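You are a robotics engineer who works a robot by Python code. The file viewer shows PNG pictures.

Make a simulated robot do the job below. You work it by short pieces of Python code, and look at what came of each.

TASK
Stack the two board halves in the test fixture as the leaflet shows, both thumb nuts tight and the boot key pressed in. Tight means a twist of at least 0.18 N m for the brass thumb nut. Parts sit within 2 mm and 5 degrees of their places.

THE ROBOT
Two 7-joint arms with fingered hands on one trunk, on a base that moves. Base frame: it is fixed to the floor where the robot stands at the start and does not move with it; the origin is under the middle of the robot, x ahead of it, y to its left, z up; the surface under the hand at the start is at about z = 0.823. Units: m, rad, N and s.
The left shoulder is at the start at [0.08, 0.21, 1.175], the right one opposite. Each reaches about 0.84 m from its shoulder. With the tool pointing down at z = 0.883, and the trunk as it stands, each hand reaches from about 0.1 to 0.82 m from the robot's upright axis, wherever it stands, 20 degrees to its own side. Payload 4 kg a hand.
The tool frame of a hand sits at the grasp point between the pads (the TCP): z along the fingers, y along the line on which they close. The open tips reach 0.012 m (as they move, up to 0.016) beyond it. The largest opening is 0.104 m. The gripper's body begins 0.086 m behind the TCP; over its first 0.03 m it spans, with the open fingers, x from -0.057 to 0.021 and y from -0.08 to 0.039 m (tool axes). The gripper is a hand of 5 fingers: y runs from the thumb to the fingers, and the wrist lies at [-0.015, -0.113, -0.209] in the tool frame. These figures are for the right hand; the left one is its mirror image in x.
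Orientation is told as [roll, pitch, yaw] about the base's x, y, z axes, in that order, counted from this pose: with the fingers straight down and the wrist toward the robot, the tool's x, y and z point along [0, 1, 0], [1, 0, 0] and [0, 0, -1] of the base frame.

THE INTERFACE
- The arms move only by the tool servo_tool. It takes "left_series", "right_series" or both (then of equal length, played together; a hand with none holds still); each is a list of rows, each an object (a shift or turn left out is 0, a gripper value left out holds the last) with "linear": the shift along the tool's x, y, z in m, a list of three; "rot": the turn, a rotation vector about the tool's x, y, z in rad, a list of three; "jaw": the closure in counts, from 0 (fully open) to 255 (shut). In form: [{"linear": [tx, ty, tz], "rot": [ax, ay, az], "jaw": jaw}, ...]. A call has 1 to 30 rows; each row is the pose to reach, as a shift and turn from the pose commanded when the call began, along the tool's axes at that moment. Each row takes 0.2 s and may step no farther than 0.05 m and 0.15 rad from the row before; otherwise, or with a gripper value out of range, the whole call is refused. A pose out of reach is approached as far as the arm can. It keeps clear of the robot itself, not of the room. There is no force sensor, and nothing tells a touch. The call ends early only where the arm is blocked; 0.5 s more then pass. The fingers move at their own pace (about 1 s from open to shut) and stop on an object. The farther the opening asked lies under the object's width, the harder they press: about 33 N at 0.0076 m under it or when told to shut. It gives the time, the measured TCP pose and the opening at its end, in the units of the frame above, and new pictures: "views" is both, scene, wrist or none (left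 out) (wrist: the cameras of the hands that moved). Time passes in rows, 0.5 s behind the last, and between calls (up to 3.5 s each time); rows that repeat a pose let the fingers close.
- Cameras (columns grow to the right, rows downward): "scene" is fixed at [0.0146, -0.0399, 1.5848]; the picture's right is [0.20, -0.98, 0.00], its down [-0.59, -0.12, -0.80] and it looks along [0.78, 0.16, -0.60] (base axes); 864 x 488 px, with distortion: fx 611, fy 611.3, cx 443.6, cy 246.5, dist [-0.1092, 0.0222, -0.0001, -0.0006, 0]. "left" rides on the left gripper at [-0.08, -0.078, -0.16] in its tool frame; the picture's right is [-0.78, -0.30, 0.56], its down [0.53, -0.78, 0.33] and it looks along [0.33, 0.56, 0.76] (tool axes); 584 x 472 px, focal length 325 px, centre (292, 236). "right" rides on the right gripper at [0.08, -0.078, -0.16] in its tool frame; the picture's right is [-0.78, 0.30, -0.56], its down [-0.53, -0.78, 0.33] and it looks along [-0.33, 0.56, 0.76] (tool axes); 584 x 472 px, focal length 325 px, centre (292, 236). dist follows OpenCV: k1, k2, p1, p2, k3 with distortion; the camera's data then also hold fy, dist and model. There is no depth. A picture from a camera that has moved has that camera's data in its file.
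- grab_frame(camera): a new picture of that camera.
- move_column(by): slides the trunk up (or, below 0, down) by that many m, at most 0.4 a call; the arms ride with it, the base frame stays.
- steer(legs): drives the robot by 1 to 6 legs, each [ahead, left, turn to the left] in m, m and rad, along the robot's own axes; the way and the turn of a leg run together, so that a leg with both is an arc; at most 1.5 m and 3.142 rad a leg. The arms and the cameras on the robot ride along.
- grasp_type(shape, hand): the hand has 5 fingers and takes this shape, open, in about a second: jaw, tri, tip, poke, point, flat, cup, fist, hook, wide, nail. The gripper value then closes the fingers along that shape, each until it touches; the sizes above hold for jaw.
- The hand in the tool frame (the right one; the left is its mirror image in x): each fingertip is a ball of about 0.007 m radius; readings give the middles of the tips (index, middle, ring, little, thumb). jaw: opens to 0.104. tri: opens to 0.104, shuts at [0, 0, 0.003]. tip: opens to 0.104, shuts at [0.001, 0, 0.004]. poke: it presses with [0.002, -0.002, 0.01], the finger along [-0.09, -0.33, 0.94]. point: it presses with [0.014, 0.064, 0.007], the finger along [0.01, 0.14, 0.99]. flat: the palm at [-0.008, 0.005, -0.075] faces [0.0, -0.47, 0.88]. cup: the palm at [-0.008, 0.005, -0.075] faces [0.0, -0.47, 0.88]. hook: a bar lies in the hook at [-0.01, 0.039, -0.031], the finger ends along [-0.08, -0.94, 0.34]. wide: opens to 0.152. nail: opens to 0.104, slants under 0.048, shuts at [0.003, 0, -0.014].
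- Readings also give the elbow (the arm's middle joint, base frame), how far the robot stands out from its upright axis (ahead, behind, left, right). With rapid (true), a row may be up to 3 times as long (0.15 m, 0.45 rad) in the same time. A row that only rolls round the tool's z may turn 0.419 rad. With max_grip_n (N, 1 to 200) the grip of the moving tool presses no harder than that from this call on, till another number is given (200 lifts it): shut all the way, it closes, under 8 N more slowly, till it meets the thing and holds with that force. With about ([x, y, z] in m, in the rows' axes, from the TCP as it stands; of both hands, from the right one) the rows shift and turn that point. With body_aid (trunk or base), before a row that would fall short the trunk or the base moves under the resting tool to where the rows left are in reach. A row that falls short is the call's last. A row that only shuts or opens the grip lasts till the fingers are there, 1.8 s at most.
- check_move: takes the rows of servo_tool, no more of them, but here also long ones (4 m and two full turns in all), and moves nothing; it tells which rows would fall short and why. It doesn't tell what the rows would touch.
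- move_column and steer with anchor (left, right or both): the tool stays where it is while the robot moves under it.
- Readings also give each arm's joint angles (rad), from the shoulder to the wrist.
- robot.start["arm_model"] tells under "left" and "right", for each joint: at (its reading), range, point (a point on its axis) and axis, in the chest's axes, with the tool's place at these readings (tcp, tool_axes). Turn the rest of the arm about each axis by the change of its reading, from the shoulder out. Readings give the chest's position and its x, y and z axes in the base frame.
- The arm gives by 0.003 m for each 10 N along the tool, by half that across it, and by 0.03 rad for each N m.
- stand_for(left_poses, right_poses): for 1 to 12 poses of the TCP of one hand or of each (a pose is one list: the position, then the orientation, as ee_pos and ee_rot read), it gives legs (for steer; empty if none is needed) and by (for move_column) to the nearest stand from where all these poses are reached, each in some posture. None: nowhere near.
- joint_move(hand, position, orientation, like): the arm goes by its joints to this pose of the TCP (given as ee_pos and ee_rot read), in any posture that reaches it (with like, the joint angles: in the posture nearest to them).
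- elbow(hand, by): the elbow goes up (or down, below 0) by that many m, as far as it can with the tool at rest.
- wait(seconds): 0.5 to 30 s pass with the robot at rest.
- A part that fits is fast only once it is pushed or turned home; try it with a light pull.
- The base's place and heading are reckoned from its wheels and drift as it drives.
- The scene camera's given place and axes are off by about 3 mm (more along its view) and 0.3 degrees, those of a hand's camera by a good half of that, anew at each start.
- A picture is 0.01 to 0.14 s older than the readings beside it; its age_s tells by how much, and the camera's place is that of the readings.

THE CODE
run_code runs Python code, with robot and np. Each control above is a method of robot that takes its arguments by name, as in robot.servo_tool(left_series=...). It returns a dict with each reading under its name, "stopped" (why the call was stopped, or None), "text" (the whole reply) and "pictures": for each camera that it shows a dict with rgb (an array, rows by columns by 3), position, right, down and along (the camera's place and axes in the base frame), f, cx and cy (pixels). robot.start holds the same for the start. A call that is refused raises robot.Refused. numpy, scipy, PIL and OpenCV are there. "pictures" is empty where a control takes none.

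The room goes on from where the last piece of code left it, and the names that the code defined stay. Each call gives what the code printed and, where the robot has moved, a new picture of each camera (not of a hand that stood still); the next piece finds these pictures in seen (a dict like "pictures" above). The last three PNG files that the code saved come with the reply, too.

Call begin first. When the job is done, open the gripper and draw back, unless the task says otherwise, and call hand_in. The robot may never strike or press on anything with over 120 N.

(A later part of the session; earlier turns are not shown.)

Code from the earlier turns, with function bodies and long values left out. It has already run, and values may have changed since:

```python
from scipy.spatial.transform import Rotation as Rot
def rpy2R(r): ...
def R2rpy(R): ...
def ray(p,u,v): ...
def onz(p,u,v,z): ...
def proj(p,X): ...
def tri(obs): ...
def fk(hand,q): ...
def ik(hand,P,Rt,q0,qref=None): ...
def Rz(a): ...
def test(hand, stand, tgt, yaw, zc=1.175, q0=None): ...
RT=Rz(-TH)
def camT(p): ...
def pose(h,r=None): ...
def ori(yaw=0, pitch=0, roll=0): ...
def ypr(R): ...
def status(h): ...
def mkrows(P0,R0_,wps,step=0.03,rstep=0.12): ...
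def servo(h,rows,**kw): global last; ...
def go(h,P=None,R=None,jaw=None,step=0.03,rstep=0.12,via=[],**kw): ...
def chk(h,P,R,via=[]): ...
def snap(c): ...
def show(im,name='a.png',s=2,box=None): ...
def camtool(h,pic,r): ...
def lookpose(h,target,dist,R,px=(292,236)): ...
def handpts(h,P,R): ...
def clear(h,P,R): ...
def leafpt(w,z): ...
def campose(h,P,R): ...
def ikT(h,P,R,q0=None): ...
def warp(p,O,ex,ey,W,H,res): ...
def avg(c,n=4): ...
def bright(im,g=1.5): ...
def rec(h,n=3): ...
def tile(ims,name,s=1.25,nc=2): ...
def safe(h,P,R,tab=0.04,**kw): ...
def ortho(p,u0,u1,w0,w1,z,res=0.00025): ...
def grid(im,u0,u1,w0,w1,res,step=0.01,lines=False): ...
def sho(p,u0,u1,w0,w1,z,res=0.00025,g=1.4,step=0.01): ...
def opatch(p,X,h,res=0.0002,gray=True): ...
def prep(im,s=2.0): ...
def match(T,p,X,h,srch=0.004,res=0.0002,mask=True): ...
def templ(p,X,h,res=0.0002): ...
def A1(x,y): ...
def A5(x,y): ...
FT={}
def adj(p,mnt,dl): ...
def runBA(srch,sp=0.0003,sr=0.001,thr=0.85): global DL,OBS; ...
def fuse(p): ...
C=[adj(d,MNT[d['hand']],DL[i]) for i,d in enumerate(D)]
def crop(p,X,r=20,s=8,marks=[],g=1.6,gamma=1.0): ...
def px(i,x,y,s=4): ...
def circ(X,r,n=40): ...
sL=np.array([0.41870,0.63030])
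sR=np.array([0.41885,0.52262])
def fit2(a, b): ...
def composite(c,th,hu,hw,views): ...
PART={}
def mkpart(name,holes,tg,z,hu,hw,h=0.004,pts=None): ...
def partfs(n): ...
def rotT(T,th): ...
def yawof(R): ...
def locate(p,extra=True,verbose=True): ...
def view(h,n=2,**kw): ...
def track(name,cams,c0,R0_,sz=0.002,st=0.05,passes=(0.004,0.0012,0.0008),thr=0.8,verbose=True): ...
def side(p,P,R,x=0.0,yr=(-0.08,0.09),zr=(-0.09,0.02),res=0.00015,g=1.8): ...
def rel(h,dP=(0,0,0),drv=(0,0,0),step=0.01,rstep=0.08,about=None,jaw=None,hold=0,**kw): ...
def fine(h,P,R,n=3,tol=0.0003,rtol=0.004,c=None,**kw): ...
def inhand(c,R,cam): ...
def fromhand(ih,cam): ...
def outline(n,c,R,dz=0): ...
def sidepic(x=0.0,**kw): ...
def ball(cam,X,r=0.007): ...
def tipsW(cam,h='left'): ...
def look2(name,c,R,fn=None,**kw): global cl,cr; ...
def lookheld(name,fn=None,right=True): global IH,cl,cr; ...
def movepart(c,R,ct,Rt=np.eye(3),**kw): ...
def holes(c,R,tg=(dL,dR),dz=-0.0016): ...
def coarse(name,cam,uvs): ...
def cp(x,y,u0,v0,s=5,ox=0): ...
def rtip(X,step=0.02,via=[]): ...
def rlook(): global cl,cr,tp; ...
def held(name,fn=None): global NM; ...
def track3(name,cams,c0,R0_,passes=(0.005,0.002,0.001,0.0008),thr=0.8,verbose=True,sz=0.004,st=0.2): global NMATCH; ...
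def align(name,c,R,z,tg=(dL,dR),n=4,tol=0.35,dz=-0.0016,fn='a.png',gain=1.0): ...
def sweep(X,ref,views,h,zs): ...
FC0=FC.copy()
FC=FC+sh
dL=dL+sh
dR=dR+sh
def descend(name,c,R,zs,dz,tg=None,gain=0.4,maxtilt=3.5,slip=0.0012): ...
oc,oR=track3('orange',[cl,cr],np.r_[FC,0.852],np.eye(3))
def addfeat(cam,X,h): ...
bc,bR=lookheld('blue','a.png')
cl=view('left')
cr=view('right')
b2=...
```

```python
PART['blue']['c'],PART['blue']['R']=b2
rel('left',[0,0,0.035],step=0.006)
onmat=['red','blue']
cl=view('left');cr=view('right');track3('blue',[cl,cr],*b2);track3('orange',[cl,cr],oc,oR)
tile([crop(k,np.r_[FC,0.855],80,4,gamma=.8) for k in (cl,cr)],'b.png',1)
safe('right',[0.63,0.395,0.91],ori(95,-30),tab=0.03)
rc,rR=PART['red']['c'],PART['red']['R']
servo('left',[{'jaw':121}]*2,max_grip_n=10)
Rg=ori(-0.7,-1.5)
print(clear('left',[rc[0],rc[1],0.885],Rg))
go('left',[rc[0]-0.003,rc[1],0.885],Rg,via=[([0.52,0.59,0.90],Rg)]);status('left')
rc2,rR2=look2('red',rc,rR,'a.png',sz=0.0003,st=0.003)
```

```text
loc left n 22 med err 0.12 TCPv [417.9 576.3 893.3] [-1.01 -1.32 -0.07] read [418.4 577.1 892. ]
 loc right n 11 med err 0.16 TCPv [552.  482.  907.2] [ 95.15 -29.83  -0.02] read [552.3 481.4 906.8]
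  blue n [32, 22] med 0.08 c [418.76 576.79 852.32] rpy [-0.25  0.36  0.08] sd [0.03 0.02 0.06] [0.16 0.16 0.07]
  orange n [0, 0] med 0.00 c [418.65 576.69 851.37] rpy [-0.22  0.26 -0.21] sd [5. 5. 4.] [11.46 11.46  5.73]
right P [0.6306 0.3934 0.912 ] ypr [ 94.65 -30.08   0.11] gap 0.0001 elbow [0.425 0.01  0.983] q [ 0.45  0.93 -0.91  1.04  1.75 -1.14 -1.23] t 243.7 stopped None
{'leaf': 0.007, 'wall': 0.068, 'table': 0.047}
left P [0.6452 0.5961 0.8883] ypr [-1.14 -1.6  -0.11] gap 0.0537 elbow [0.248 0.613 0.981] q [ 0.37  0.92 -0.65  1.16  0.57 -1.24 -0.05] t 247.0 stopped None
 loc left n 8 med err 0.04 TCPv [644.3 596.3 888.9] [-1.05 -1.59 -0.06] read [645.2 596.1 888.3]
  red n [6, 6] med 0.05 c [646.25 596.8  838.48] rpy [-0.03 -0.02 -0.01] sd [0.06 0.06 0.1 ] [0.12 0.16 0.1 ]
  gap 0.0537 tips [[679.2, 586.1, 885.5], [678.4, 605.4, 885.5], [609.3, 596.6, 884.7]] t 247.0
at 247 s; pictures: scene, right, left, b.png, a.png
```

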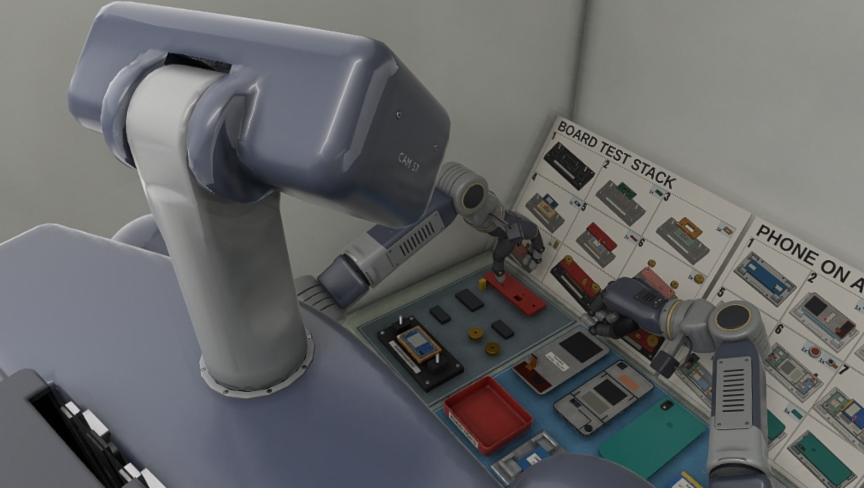

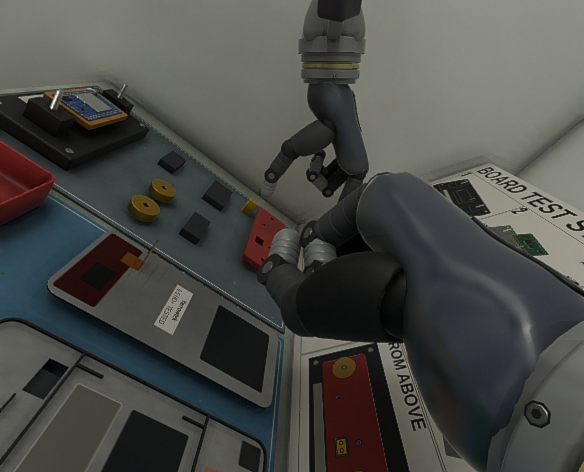

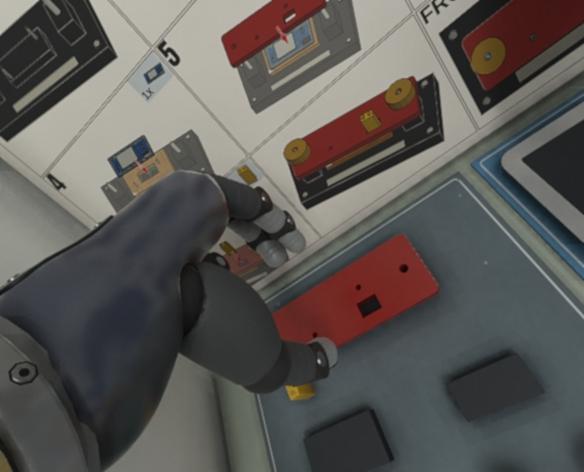

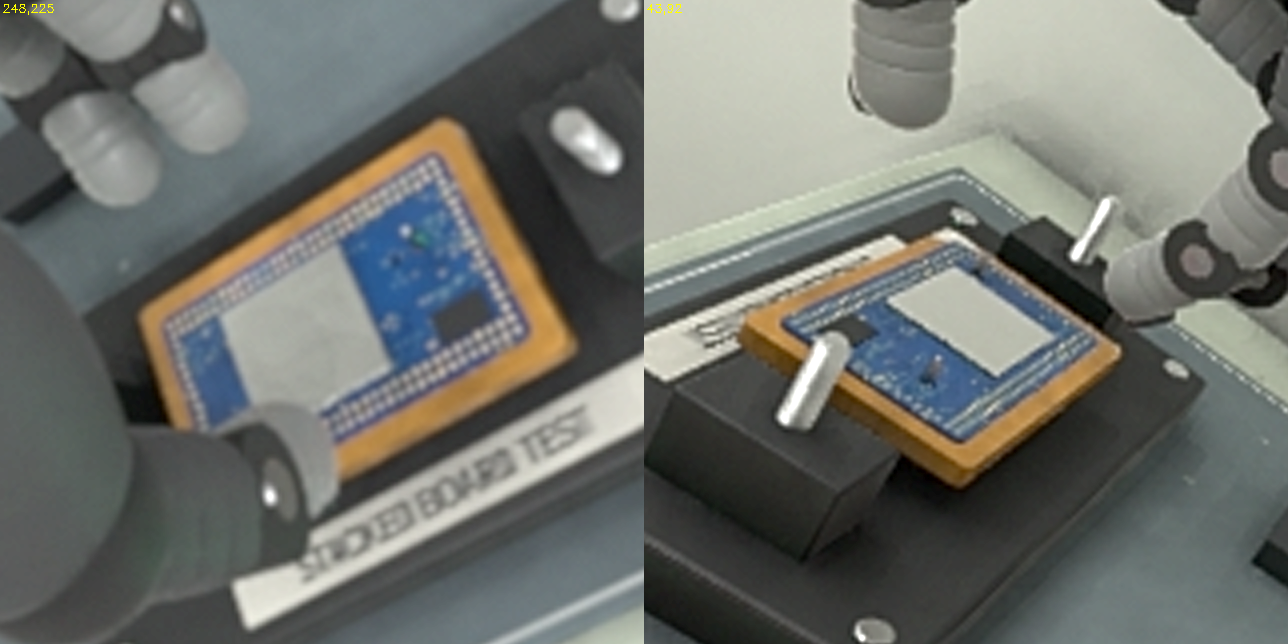

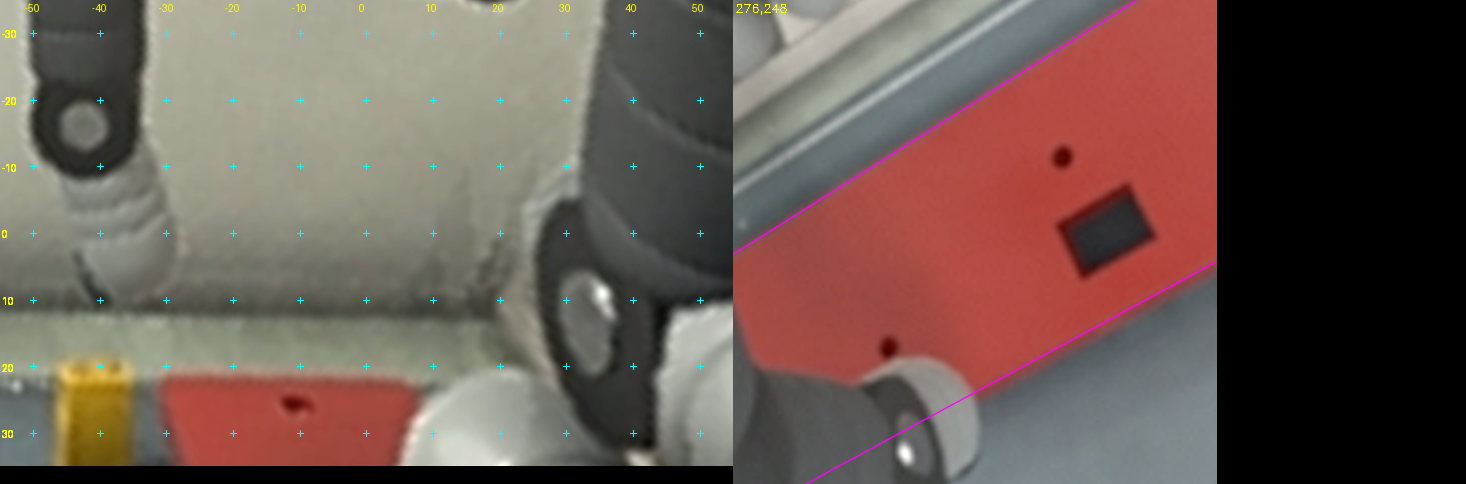

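```python
cl=fine('left',[rc[0],rc[1],0.852],Rg,n=1,c=cl,step=0.008)
cl=fine('left',[rc[0],rc[1],0.8415],Rg,n=1,c=cl,step=0.004)
cl=fine('left',[rc[0],rc[1],0.8390],Rg,n=2,c=cl,step=0.004,tol=0.0008,rtol=0.01)
onmat=['blue']
servo('left',[{'jaw':134}]*2)
rc,rR=look2('red',rc,rR,sz=0.0005,st=0.005)
servo('left',[{'jaw':153}]*2)
servo('left',[{'jaw':180}]*2)
rc,rR=look2('red',rc,rR,'a.png',sz=0.0005,st=0.01);IH=inhand(rc,rR,cl)
rel('left',[0,0,0.003],step=0.002)
rc,rR=lookheld('red')
for i in range(2):
    last=robot.wait(seconds=1.3)
    rc,rR=lookheld('red','b.png')
```

```text
loc left n 9 med err 0.11 TCPv [643.7 595.8 850.7] [-0.53 -1.51  0.03] read [644.8 594.9 850.5]
 loc left n 8 med err 0.12 TCPv [648.1 597.9 842.1] [-0.47 -1.46 -0.07] read [649.4 597.9 841.9]
 loc left n 8 med err 0.14 TCPv [646.  596.8 839.9] [-0.53 -1.62 -0.02] read [646.2 596.9 840.1]
 loc left n 8 med err 0.12 TCPv [646.3 596.5 838.7] [-1.06 -1.57 -0.06] read [645.7 597.3 838.1]
 loc left n 2 med err 0.15 TCPv [646.4 596.4 838.9] [-1.   -1.56 -0.05] read [645.8 597.3 838.2]
  red n [6, 6] med 0.07 c [647.78 596.76 838.49] rpy [-0.05 -0.15  0.07] sd [0.07 0.06 0.1 ] [0.14 0.25 0.11]
  gap 0.0492 tips [[678.0, 587.0, 835.7], [678.4, 605.3, 835.9], [613.5, 597.2, 835.4]] t 251.3
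 loc left n 2 med err 0.16 TCPv [646.4 596.5 838.6] [-1.   -1.51  0.01] read [645.7 597.3 838. ]
  red n [6, 6] med 0.07 c [647.02 596.79 838.49] rpy [ 0.08 -0.34 -1.25] sd [0.07 0.06 0.11] [0.16 0.37 0.11]
  gap 0.0425 tips [[674.9, 588.0, 834.5], [675.6, 604.4, 835.9], [618.7, 597.1, 835.4]] t 253.0
 loc left n 2 med err 0.09 TCPv [645.5 596.4 841.3] [-1.01 -1.56  0.04] read [644.6 597.  840.5]
  red n [6, 6] med 0.07 c [646.35 597.06 840.46] rpy [-0.21 -0.99 -1.14] sd [0.07 0.06 0.13] [0.18 0.48 0.12]
  gap 0.0423 in hand [0.66 0.81 0.82] [-0.25  0.57 -0.13] t 253.7
 loc left n 2 med err 0.08 TCPv [645.6 596.5 841.4] [-1.01 -1.62  0.04] read [644.6 597.  840.6]
  red n [6, 6] med 0.06 c [646.46 596.78 840.42] rpy [-0.03 -1.1  -1.02] sd [0.07 0.06 0.12] [0.17 0.48 0.12]
  gap 0.0405 in hand [0.31 0.8  0.95] [-0.08  0.52 -0.01] t 255.0
 loc left n 2 med err 0.07 TCPv [645.6 596.5 841.3] [-1.01 -1.62  0.04] read [644.6 597.  840.6]
  red n [6, 6] med 0.05 c [646.45 596.6  840.31] rpy [ 0.01 -1.3  -0.84] sd [0.07 0.06 0.12] [0.17 0.48 0.12]
  gap 0.0403 in hand [0.12 0.78 1.04] [-0.03  0.33  0.17] t 256.3
at 256 s; pictures: scene, left, a.png, b.png
```

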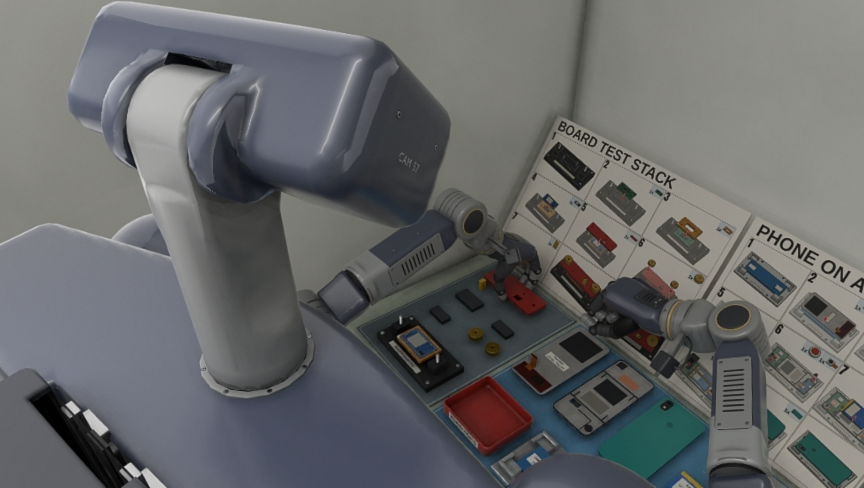

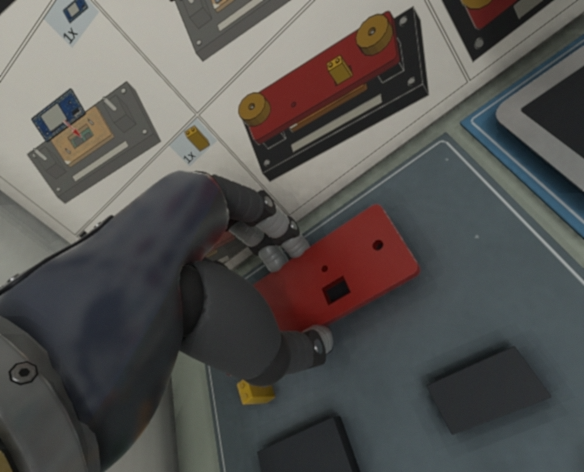

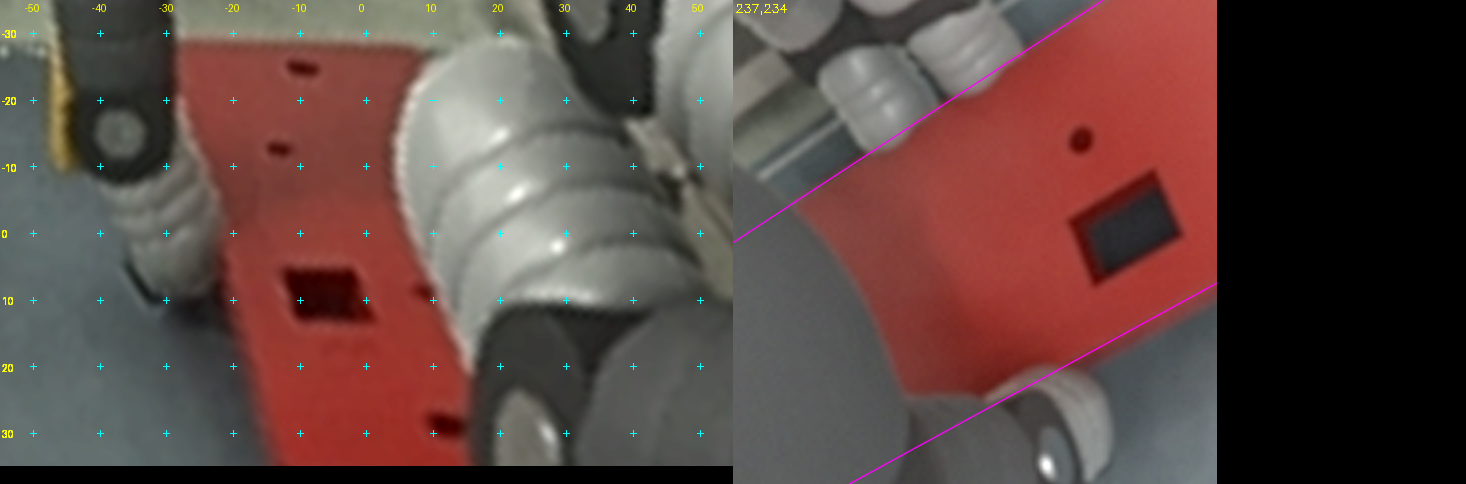

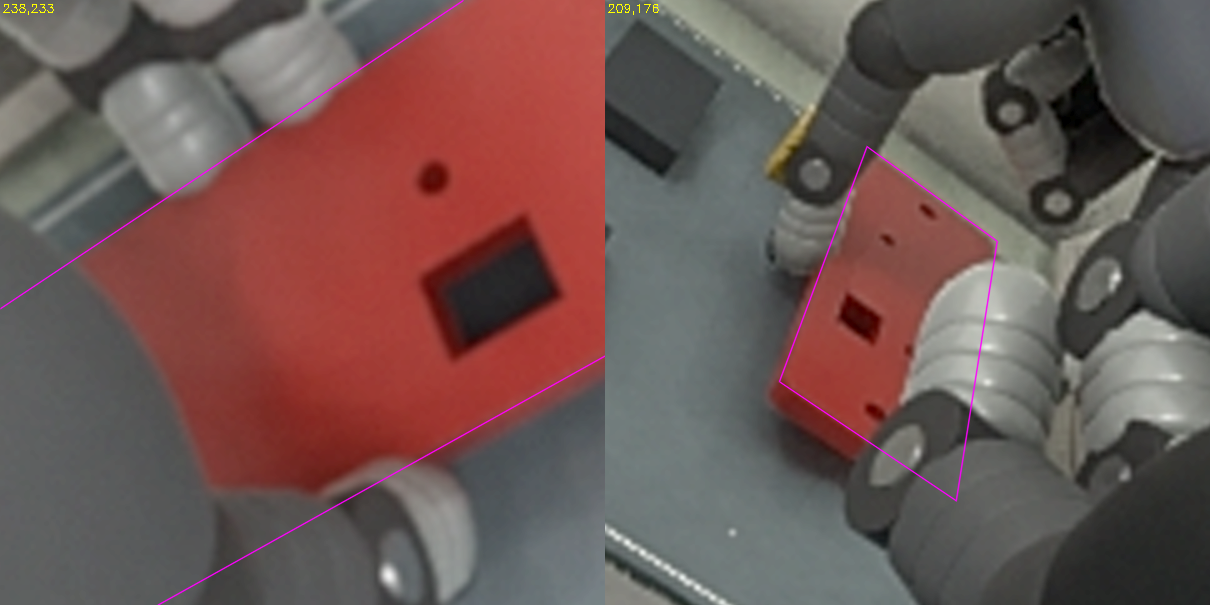

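```python
onmat=[]
rel('left',[0,0,0.02],step=0.005);rc,rR=lookheld('red');assert NMATCH>4
rel('left',[-0.004,0,0.03],step=0.006);rc,rR=lookheld('red');assert NMATCH>4
movepart(rc,rR,[0.52,0.585,0.892],step=0.009,rstep=0.02);rc,rR=lookheld('red');assert NMATCH>4
movepart(rc,rR,np.r_[FC0,0.889],step=0.008)
safe('right',[0.55,0.47,0.912],ori(95,-27),tab=0.03,step=0.015)
def lookred(fn='a.png'):
    c,R=lookheld('red')
    hs=[circ(c+R@np.r_[t-FC0,0],0.0031) for t in (sL,sR)]
    tile([crop(k,c,100,3.5 if False else 3,[outline('red',c,R)]+hs,gamma=.8) for k in (cl,cr)],fn,1.2)
    print('   holes',[np.round(((c+R@np.r_[t-FC0,-.006])-np.r_[t,0])*1000,2) for t in (sL,sR)])
    return c,R
rc,rR=lookred()
```

```text
loc left n 2 med err 0.23 TCPv [646.2 595.8 860.6] [-1.07 -1.53  0.04] read [646.2 595.  859.6]
  red n [5, 5] med 0.08 c [646.74 595.81 860.13] rpy [ 0.11 -1.14 -0.78] sd [0.07 0.07 0.13] [0.18 0.54 0.12]
  gap 0.0403 in hand [-0.02  0.48  0.51] [0.07 0.39 0.29] t 257.6
 loc left n 2 med err 0.31 TCPv [641.9 596.6 890.9] [-0.98 -1.54 -0.07] read [642.4 596.9 890.7]
  red n [5, 7] med 0.05 c [642.25 596.41 890.92] rpy [-0.1  -1.88 -0.75] sd [0.06 0.06 0.1 ] [0.13 0.44 0.11]
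  gap 0.0403 in hand [-0.18  0.37 -0.  ] [-0.02 -0.34  0.23] t 259.2
 loc left n 7 med err 0.12 TCPv [520.3 585.3 892.5] [-0.52  0.28  0.35] read [520.3 585.  892.1]
  red n [2, 7] med 0.10 c [521.03 585.44 891.66] rpy [ 0.24  0.89 -0.19] sd [0.06 0.07 0.08] [0.11 0.56 0.09]
  gap 0.0403 in hand [0.16 0.75 0.88] [-0.12  0.61  0.33] t 262.5
right P [0.5486 0.4692 0.9096] ypr [ 94.88 -26.99  -0.17] gap 0.0001 elbow [0.415 0.031 0.972] q [ 0.36  0.87 -1.04  1.29  1.54 -0.94 -0.91] t 267.6 stopped None
 loc left n 8 med err 0.06 TCPv [417.9 575.4 890.8] [-0.01 -0.18 -0.02] read [418.1 575.  891.3]
  red n [6, 6] med 0.10 c [418.82 575.78 889.51] rpy [-0.85  0.99  0.23] sd [0.04 0.05 0.07] [0.09 0.41 0.07]
  gap 0.0401 in hand [0.38 0.89 1.29] [-0.83  1.17  0.24] t 267.6
   holes [array([ -0.26,  -0.76, 882.71]), array([  0.19,  -0.75, 884.31])]
at 268 s; pictures: scene, right, left, a.png
```

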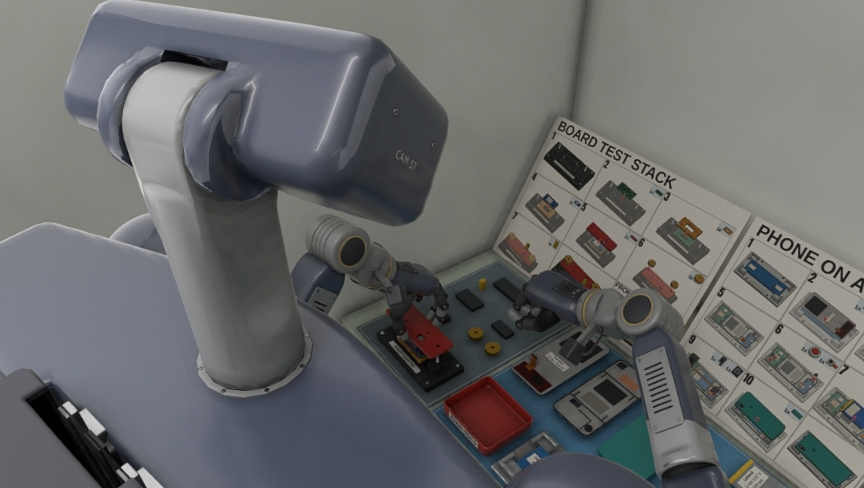

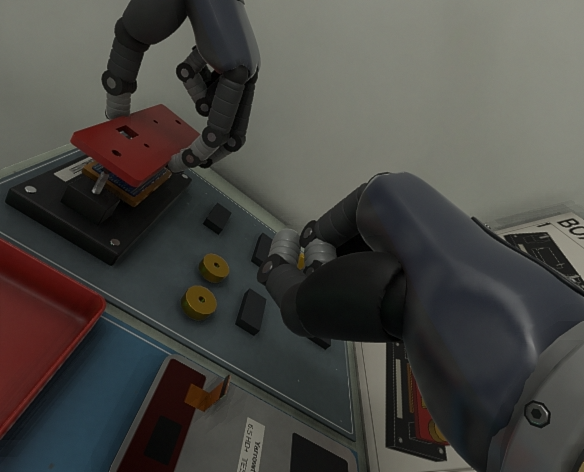

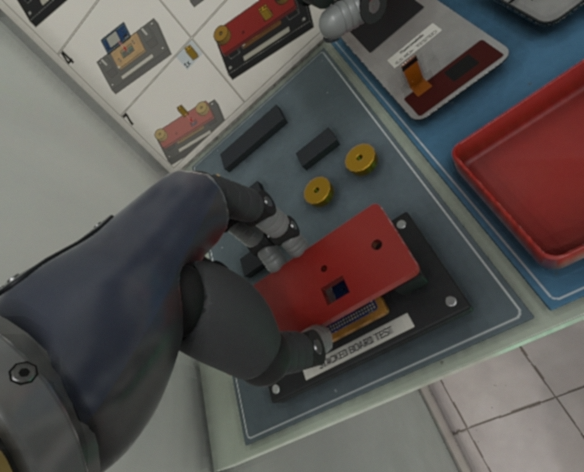

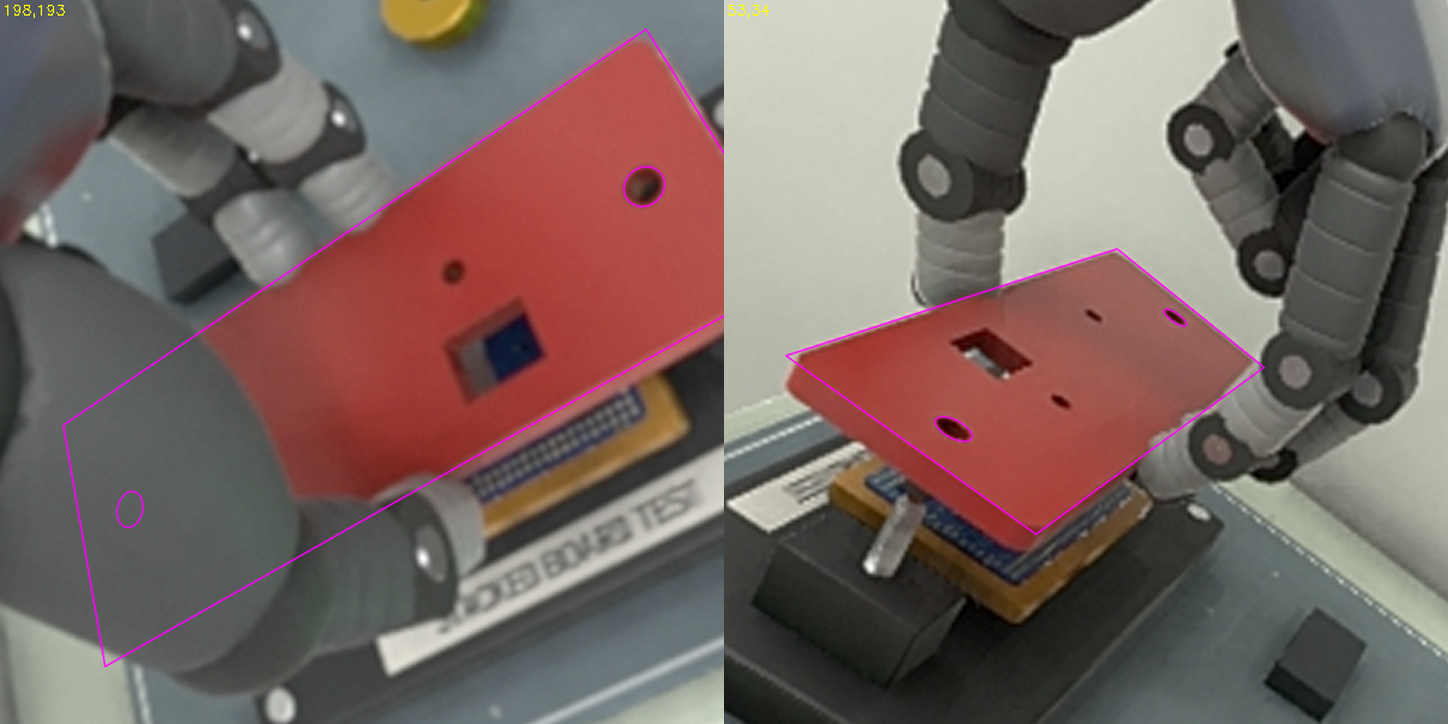

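```python
FR=FC0+[0.00003,0.0001]
def redstep(z,gain,gr=None):
    global rc,rR
    gr=gain if gr is None else gr
    rel('left',np.r_[(FR-rc[:2])*gain,z-rc[2]],Rot.from_matrix(rR.T).as_rotvec()*gr,about=rc,step=0.002)
    rc,rR=lookred();assert NMATCH>5
    return max(np.linalg.norm(((rc+rR@np.r_[t-FC0,-.006])[:2]-t)*1000) for t in (sL,sR))
e=redstep(0.881,1.0,0.8)
for i in range(4):
    e=redstep(0.8792,0.6)
    if e<0.5 and abs(rR[2,1])<0.012: break
```

```text
loc left n 8 med err 0.11 TCPv [417.  577.1 881.3] [-0.04 -1.26  0.72] read [417.4 575.6 882.5]
  red n [6, 8] med 0.16 c [417.9  577.46 880.06] rpy [-0.25 -0.23  0.24] sd [0.04 0.05 0.07] [0.09 0.36 0.07]
  gap 0.0401 in hand [0.37 0.85 1.31] [-0.96  1.04  0.27] t 269.0
   holes [array([ -1.06,   0.99, 873.83]), array([ -0.6 ,   0.99, 874.29])]
 loc left n 8 med err 0.10 TCPv [417.6 576.3 880.2] [-0.58 -1.26  0.75] read [416.8 576.4 880.4]
  red n [6, 7] med 0.10 c [418.59 576.74 878.99] rpy [-0.14 -0.3  -0.3 ] sd [0.04 0.05 0.07] [0.09 0.36 0.07]
  gap 0.0401 in hand [0.42 0.91 1.28] [-0.88  0.96  0.27] t 269.5
   holes [array([  0.15,   0.28, 872.86]), array([ -0.41,   0.28, 873.12])]
at 269 s; pictures: scene, left, a.png
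```

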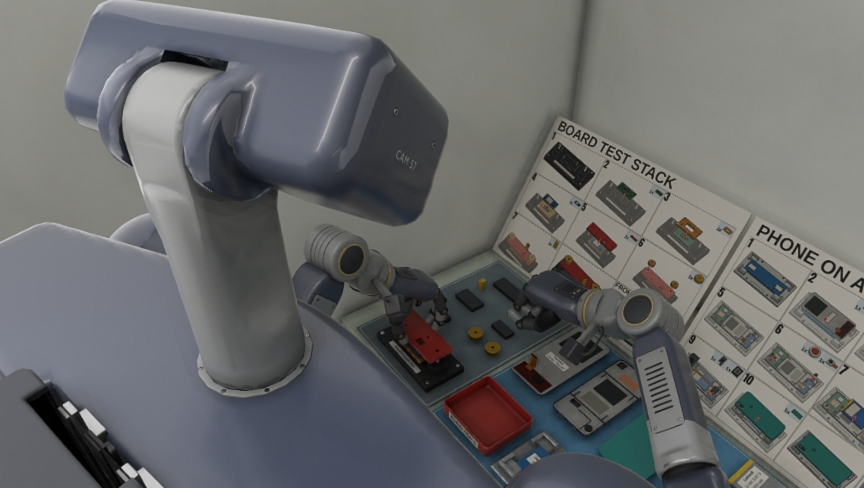

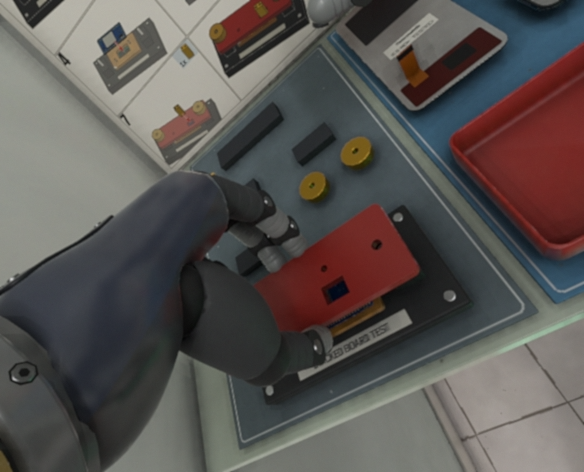

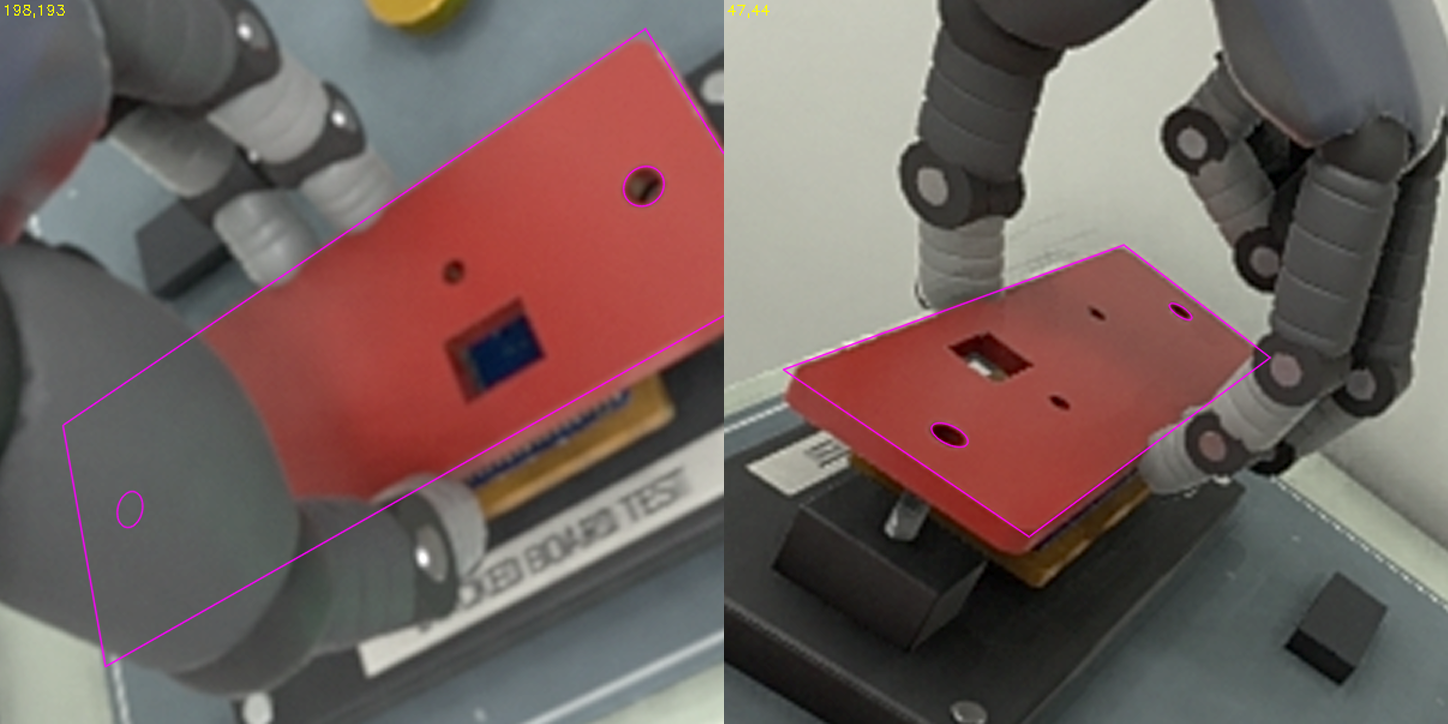

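```python
z0=IH[0][2]
for z in (0.8765,0.874,0.870,0.866,0.863):
    redstep(z,0.4)
    if IH[0][2]<z0-0.001 or abs(rR[2,1])>0.03 or abs(rc[2]-z)>0.0015: print('halt');break
```

```text
loc left n 8 med err 0.16 TCPv [417.5 576.6 878.4] [-0.59 -1.27  0.79] read [418.8 576.6 878. ]
  red n [6, 7] med 0.11 c [418.35 576.91 877.32] rpy [-0.16 -0.02 -0.4 ] sd [0.04 0.05 0.07] [0.09 0.36 0.07]
  gap 0.0401 in hand [0.34 0.84 1.05] [-0.95  1.26  0.18] t 270.1
   holes [array([ -0.02,   0.44, 871.17]), array([ -0.77,   0.44, 871.47])]
 loc left n 8 med err 0.07 TCPv [418.5 575.8 876. ] [-0.08 -0.78  0.99] read [419.1 575.6 876.5]
  red n [6, 7] med 0.11 c [419.44 576.29 874.74] rpy [-0.2   0.05  0.27] sd [0.04 0.05 0.07] [0.1  0.39 0.08]
  gap 0.0401 in hand [0.42 0.88 1.24] [-1.19  0.84  0.34] t 270.8
   holes [array([  0.44,  -0.19, 868.56]), array([  0.94,  -0.18, 868.93])]
 loc left n 8 med err 0.23 TCPv [417.8 575.7 870.4] [-0.08 -0.78  1.  ] read [417.5 574.9 871.4]
  red n [5, 6] med 0.10 c [418.79 576.07 869.28] rpy [ 0.04 -0.03 -0.2 ] sd [0.06 0.06 0.11] [0.2  0.42 0.16]
  gap 0.0401 in hand [0.36 0.93 1.16] [-0.96  0.76 -0.14] t 271.9
   holes [array([  0.23,  -0.38, 863.31]), array([ -0.15,  -0.38, 863.24])]
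 loc left n 7 med err 0.14 TCPv [418.7 576.2 867.7] [-0.07 -0.67  0.97] read [418.1 577.4 866.5]
  red n [5, 6] med 0.07 c [419.58 576.6  866.34] rpy [-1.21  0.36 -0.14] sd [0.05 0.06 0.09] [0.19 0.39 0.14]
  gap 0.0394 in hand [0.43 0.89 1.35] [-2.17  1.03 -0.09] t 272.5
   holes [array([  0.92,   0.01, 859.21]), array([  0.66,   0.04, 861.47])]
 loc left n 6 med err 0.11 TCPv [417.6 575.2 863.3] [-0.11 -1.    1.32] read [418.6 575.8 863.8]
  red n [5, 6] med 0.09 c [418.64 575.76 861.87] rpy [-0.5   0.21  0.03] sd [0.06 0.06 0.1 ] [0.19 0.4  0.14]
  gap 0.0394 in hand [0.55 1.   1.47] [-1.82  1.21  0.11] t 273.2
   holes [array([ -0.16,  -0.74, 855.4 ]), array([ -0.11,  -0.73, 856.34])]
at 273 s; pictures: scene, left, a.png
```

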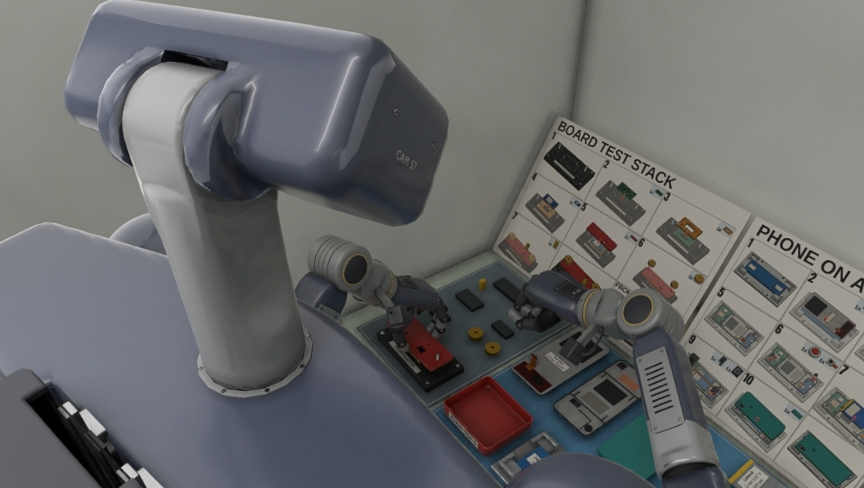

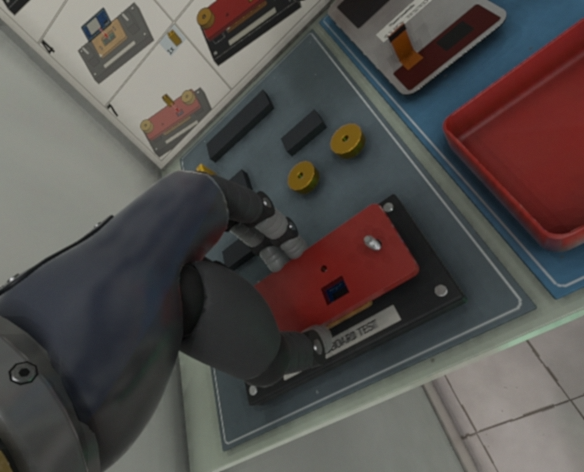

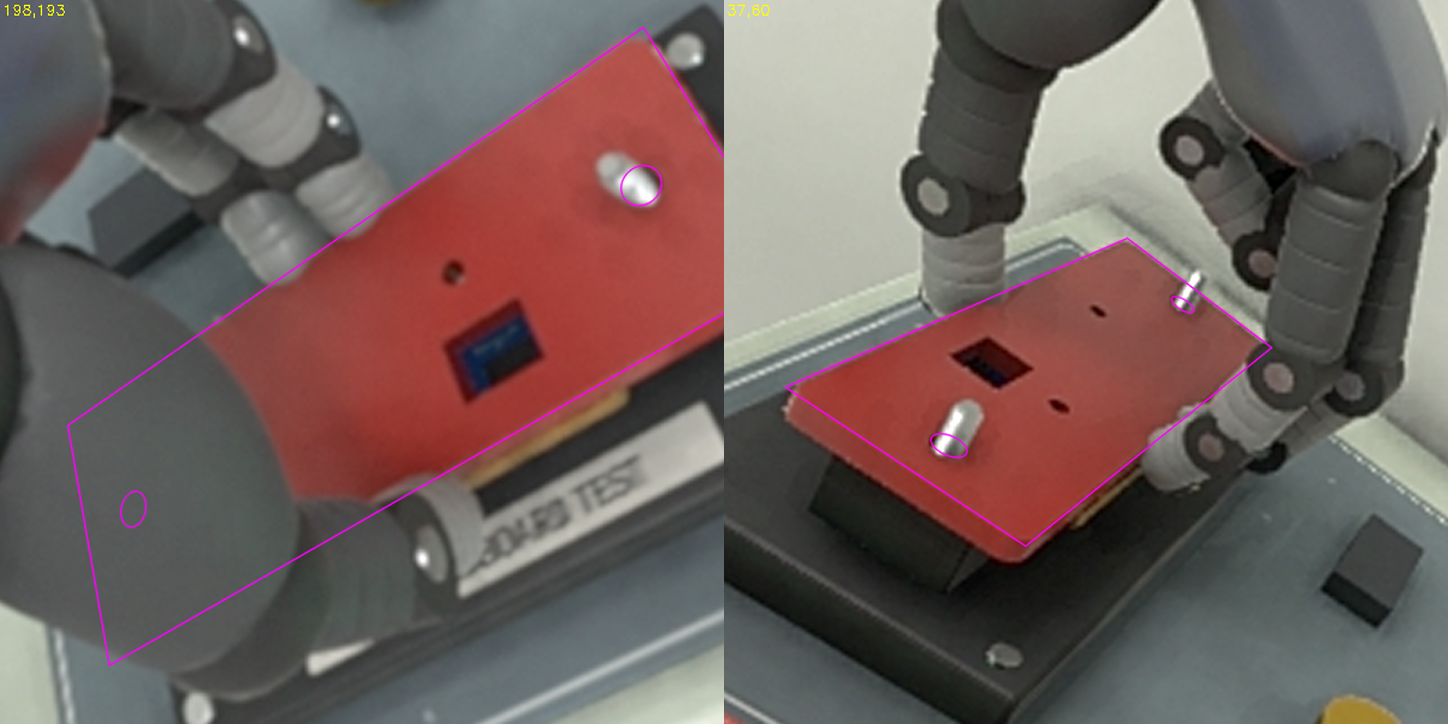

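```python
rel('left',[0,0.0006,-0.0015],step=0.001)
rc,rR=lookred()
servo('left',[{'jaw':118}]*2)
rel('left',[0,0,0.035],step=0.006)
cl=view('left');cr=view('right')
rc,rR=track3('red',[cl,cr],rc,rR)
tile([crop(k,rc,110,3,[outline('red',rc,rR)],gamma=.8) for k in (cl,cr)],'a.png',1.1)
```

```text
loc left n 7 med err 0.07 TCPv [418.2 576.7 862.7] [-0.1  -0.99  1.33] read [417.8 575.8 863.2]
  red n [5, 6] med 0.07 c [419.24 577.27 861.17] rpy [-0.84 -0.08 -0.05] sd [0.05 0.06 0.1 ] [0.19 0.38 0.13]
  gap 0.0394 in hand [0.54 1.04 1.51] [-2.17  0.91  0.03] t 273.8
   holes [array([  0.55,   0.73, 854.38]), array([  0.45,   0.74, 855.97])]
 loc left n 9 med err 0.16 TCPv [417.7 577.  896.9] [-0.08 -0.96  1.29] read [418.6 576.9 896.9]
 loc right n 7 med err 0.20 TCPv [549.3 469.8 910.4] [ 94.76 -27.06  -0.07] read [548.8 469.  909.7]
  red n [6, 6] med 0.10 c [418.98 576.97 860.32] rpy [-0.    0.01  0.22] sd [0.05 0.06 0.1 ] [0.17 0.43 0.12]
at 277 s; pictures: scene, left, a.png
```

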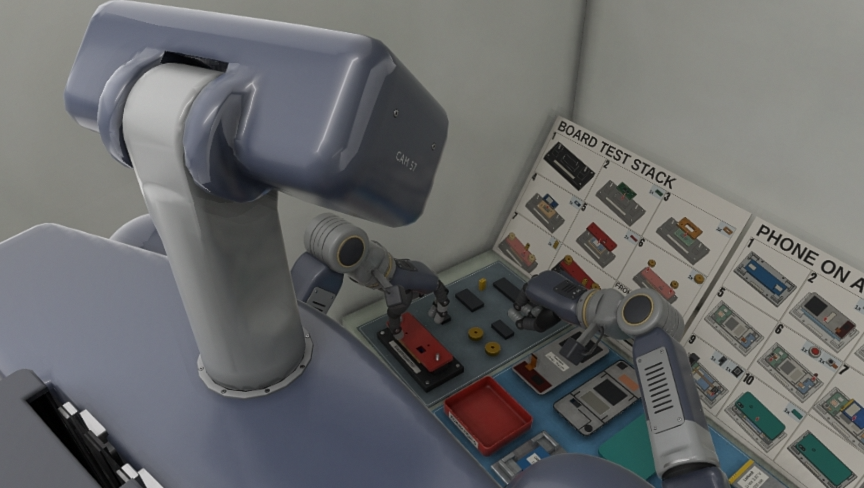

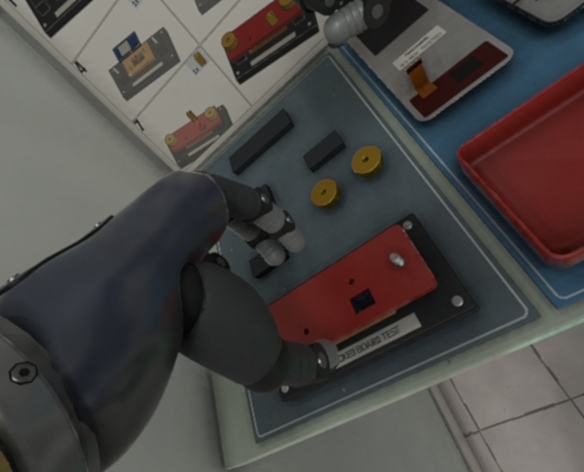

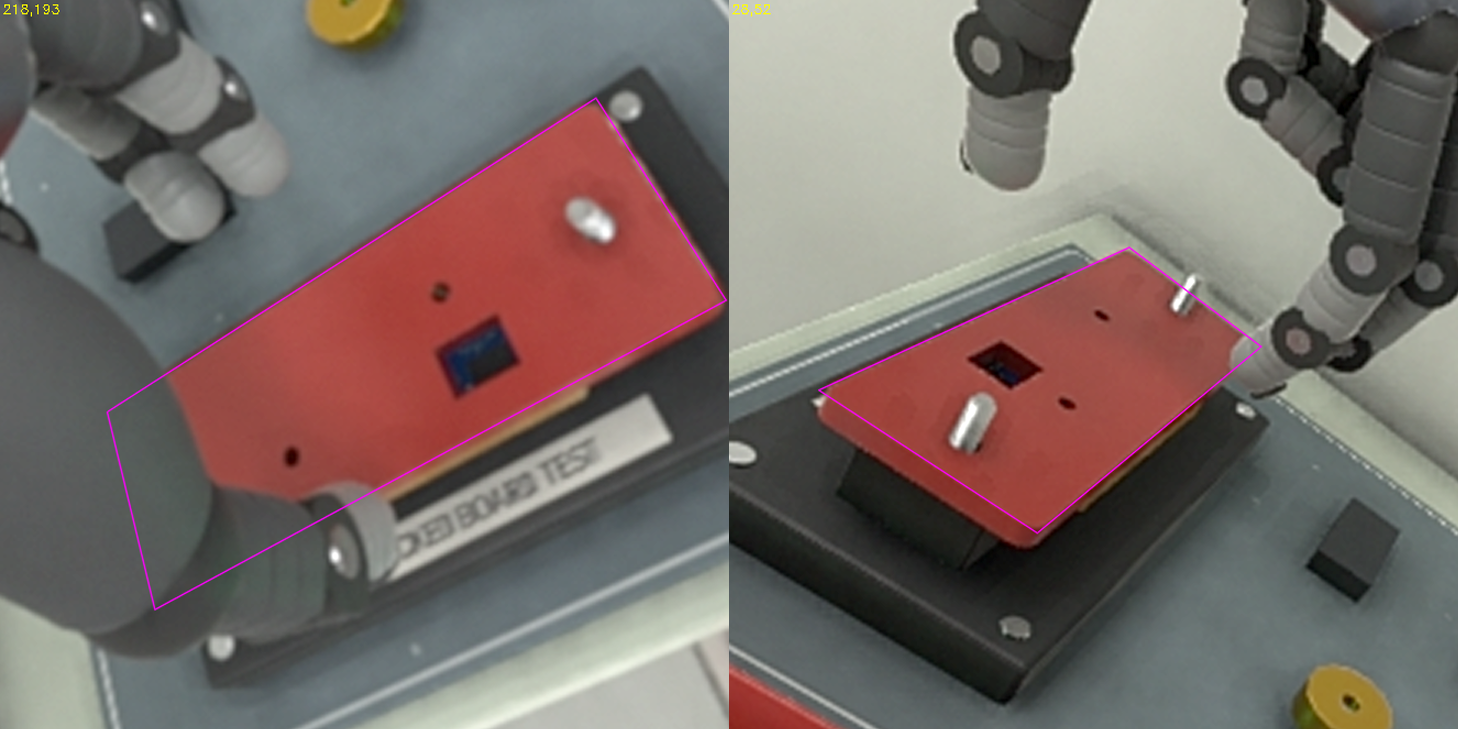

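```python
PART['red']['c'],PART['red']['R']=rc,rR
print(RT@np.array(last['chest position']),last['trunk travel left (down, up)'])
for h in ('right','left'):
    for s in (sL,sR):
        q0=np.array(last[h+'_joint angles']);out=[]
        ys=range(90,-21,-15) if h=='left' else [90,105,120,135,150,75,60,45,30,15,0]
        for y in ys:
            P=np.r_[s,0.876];q,e,pts=ikT(h,P,ori(y),q0)
            out.append((y,round(e,2),round(q[3],2),round(q[5],2),round(pts[3][1],2),clear(h,P,ori(y))['wall']))
        print(h,s,[tuple(float(a) for a in o) for o in sorted(out)])
for k in ('nA','nB'):
    print(sweep(FT[k]['X'],C[1],[C[i] for i in (2,3,4,5,9,10,11,13,14,15)],0.005,np.arange(0.832,0.840,0.0002)))
X=FT['nA']['X'].copy();X[2]=0.8355
tile([crop(C[i],X-[0,0,.004],36,6,[circ(X,0.013),circ(X,0.0026),circ([X[0],X[1],0.823],0.013)],gamma=.8) for i in (1,3,7,13,15,5)],'a.png',1,3)
```

```text
[0.0623 0.2385 1.176 ] [-0.55, 0.29]
right [0.4187 0.6303] [(0.0, 0.0, 0.49, -1.52, 0.32, 0.007), (15.0, 0.0, 0.73, -1.46, 0.29, 0.024), (30.0, 0.0, 0.88, -1.37, 0.27, 0.047), (45.0, 0.0, 0.98, -1.26, 0.24, 0.042), (60.0, 0.0, 1.01, -1.14, 0.23, 0.036), (75.0, 0.0, 0.99, -1.04, 0.22, 0.034), (90.0, 0.0, 0.9, -0.98, 0.22, 0.038), (105.0, 0.0, 0.76, -1.01, 0.23, 0.025), (120.0, 0.0, 0.53, -1.14, 0.25, 0.019), (135.0, 0.0, 0.12, -1.31, 0.29, 0.018), (150.0, 0.18, 0.05, -1.4, 0.3, 0.024)]
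right [0.4189 0.5226] [(0.0, 0.0, 1.22, -1.86, 0.23, 0.114), (15.0, 0.0, 1.35, -1.75, 0.2, 0.132), (30.0, 0.0, 1.44, -1.62, 0.18, 0.155), (45.0, 0.0, 1.5, -1.48, 0.16, 0.15), (60.0, 0.0, 1.51, -1.35, 0.14, 0.143), (75.0, 0.0, 1.48, -1.24, 0.13, 0.142), (90.0, 0.0, 1.41, -1.15, 0.12, 0.145), (105.0, 0.0, 1.3, -1.13, 0.12, 0.133), (120.0, 0.0, 1.15, -1.2, 0.14, 0.126), (135.0, 0.0, 0.98, -1.33, 0.16, 0.126), (150.0, 0.0, 0.78, -1.49, 0.19, 0.132)]
left [0.4187 0.6303] [(-15.0, 0.0, 1.83, -1.65, 0.58, -0.006), (0.0, 0.0, 1.93, -1.6, 0.56, 0.037), (15.0, 0.0, 1.99, -1.58, 0.54, 0.037), (30.0, 0.0, 2.02, -1.6, 0.54, 0.024), (45.0, 0.0, 2.01, -1.68, 0.54, 0.018), (60.0, 0.0, 1.96, -1.81, 0.55, 0.019), (75.0, 0.0, 1.88, -1.96, 0.55, 0.025), (90.0, 0.0, 1.78, -1.99, 0.49, 0.038)]
left [0.4189 0.5226] [(-15.0, 0.0, 2.05, -1.63, 0.53, 0.102), (0.0, 0.0, 2.11, -1.61, 0.52, 0.144), (15.0, 0.0, 2.14, -1.63, 0.51, 0.144), (30.0, 0.0, 2.13, -1.71, 0.51, 0.132), (45.0, 0.0, 2.07, -1.85, 0.52, 0.126), (60.0, 0.0, 1.99, -1.99, 0.52, 0.126), (75.0, 0.0, 1.89, -1.99, 0.44, 0.133), (90.0, 0.0, 1.78, -1.67, 0.29, 0.145)]
(np.float32(0.93622607), np.float64(0.8361999999999995), array([0.5208, 0.5525, 0.8362]), 10)
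(np.float32(0.9022083), np.float64(0.8363999999999995), array([0.5218, 0.5081, 0.8364]), 9)
at 277 s; pictures: a.png
```

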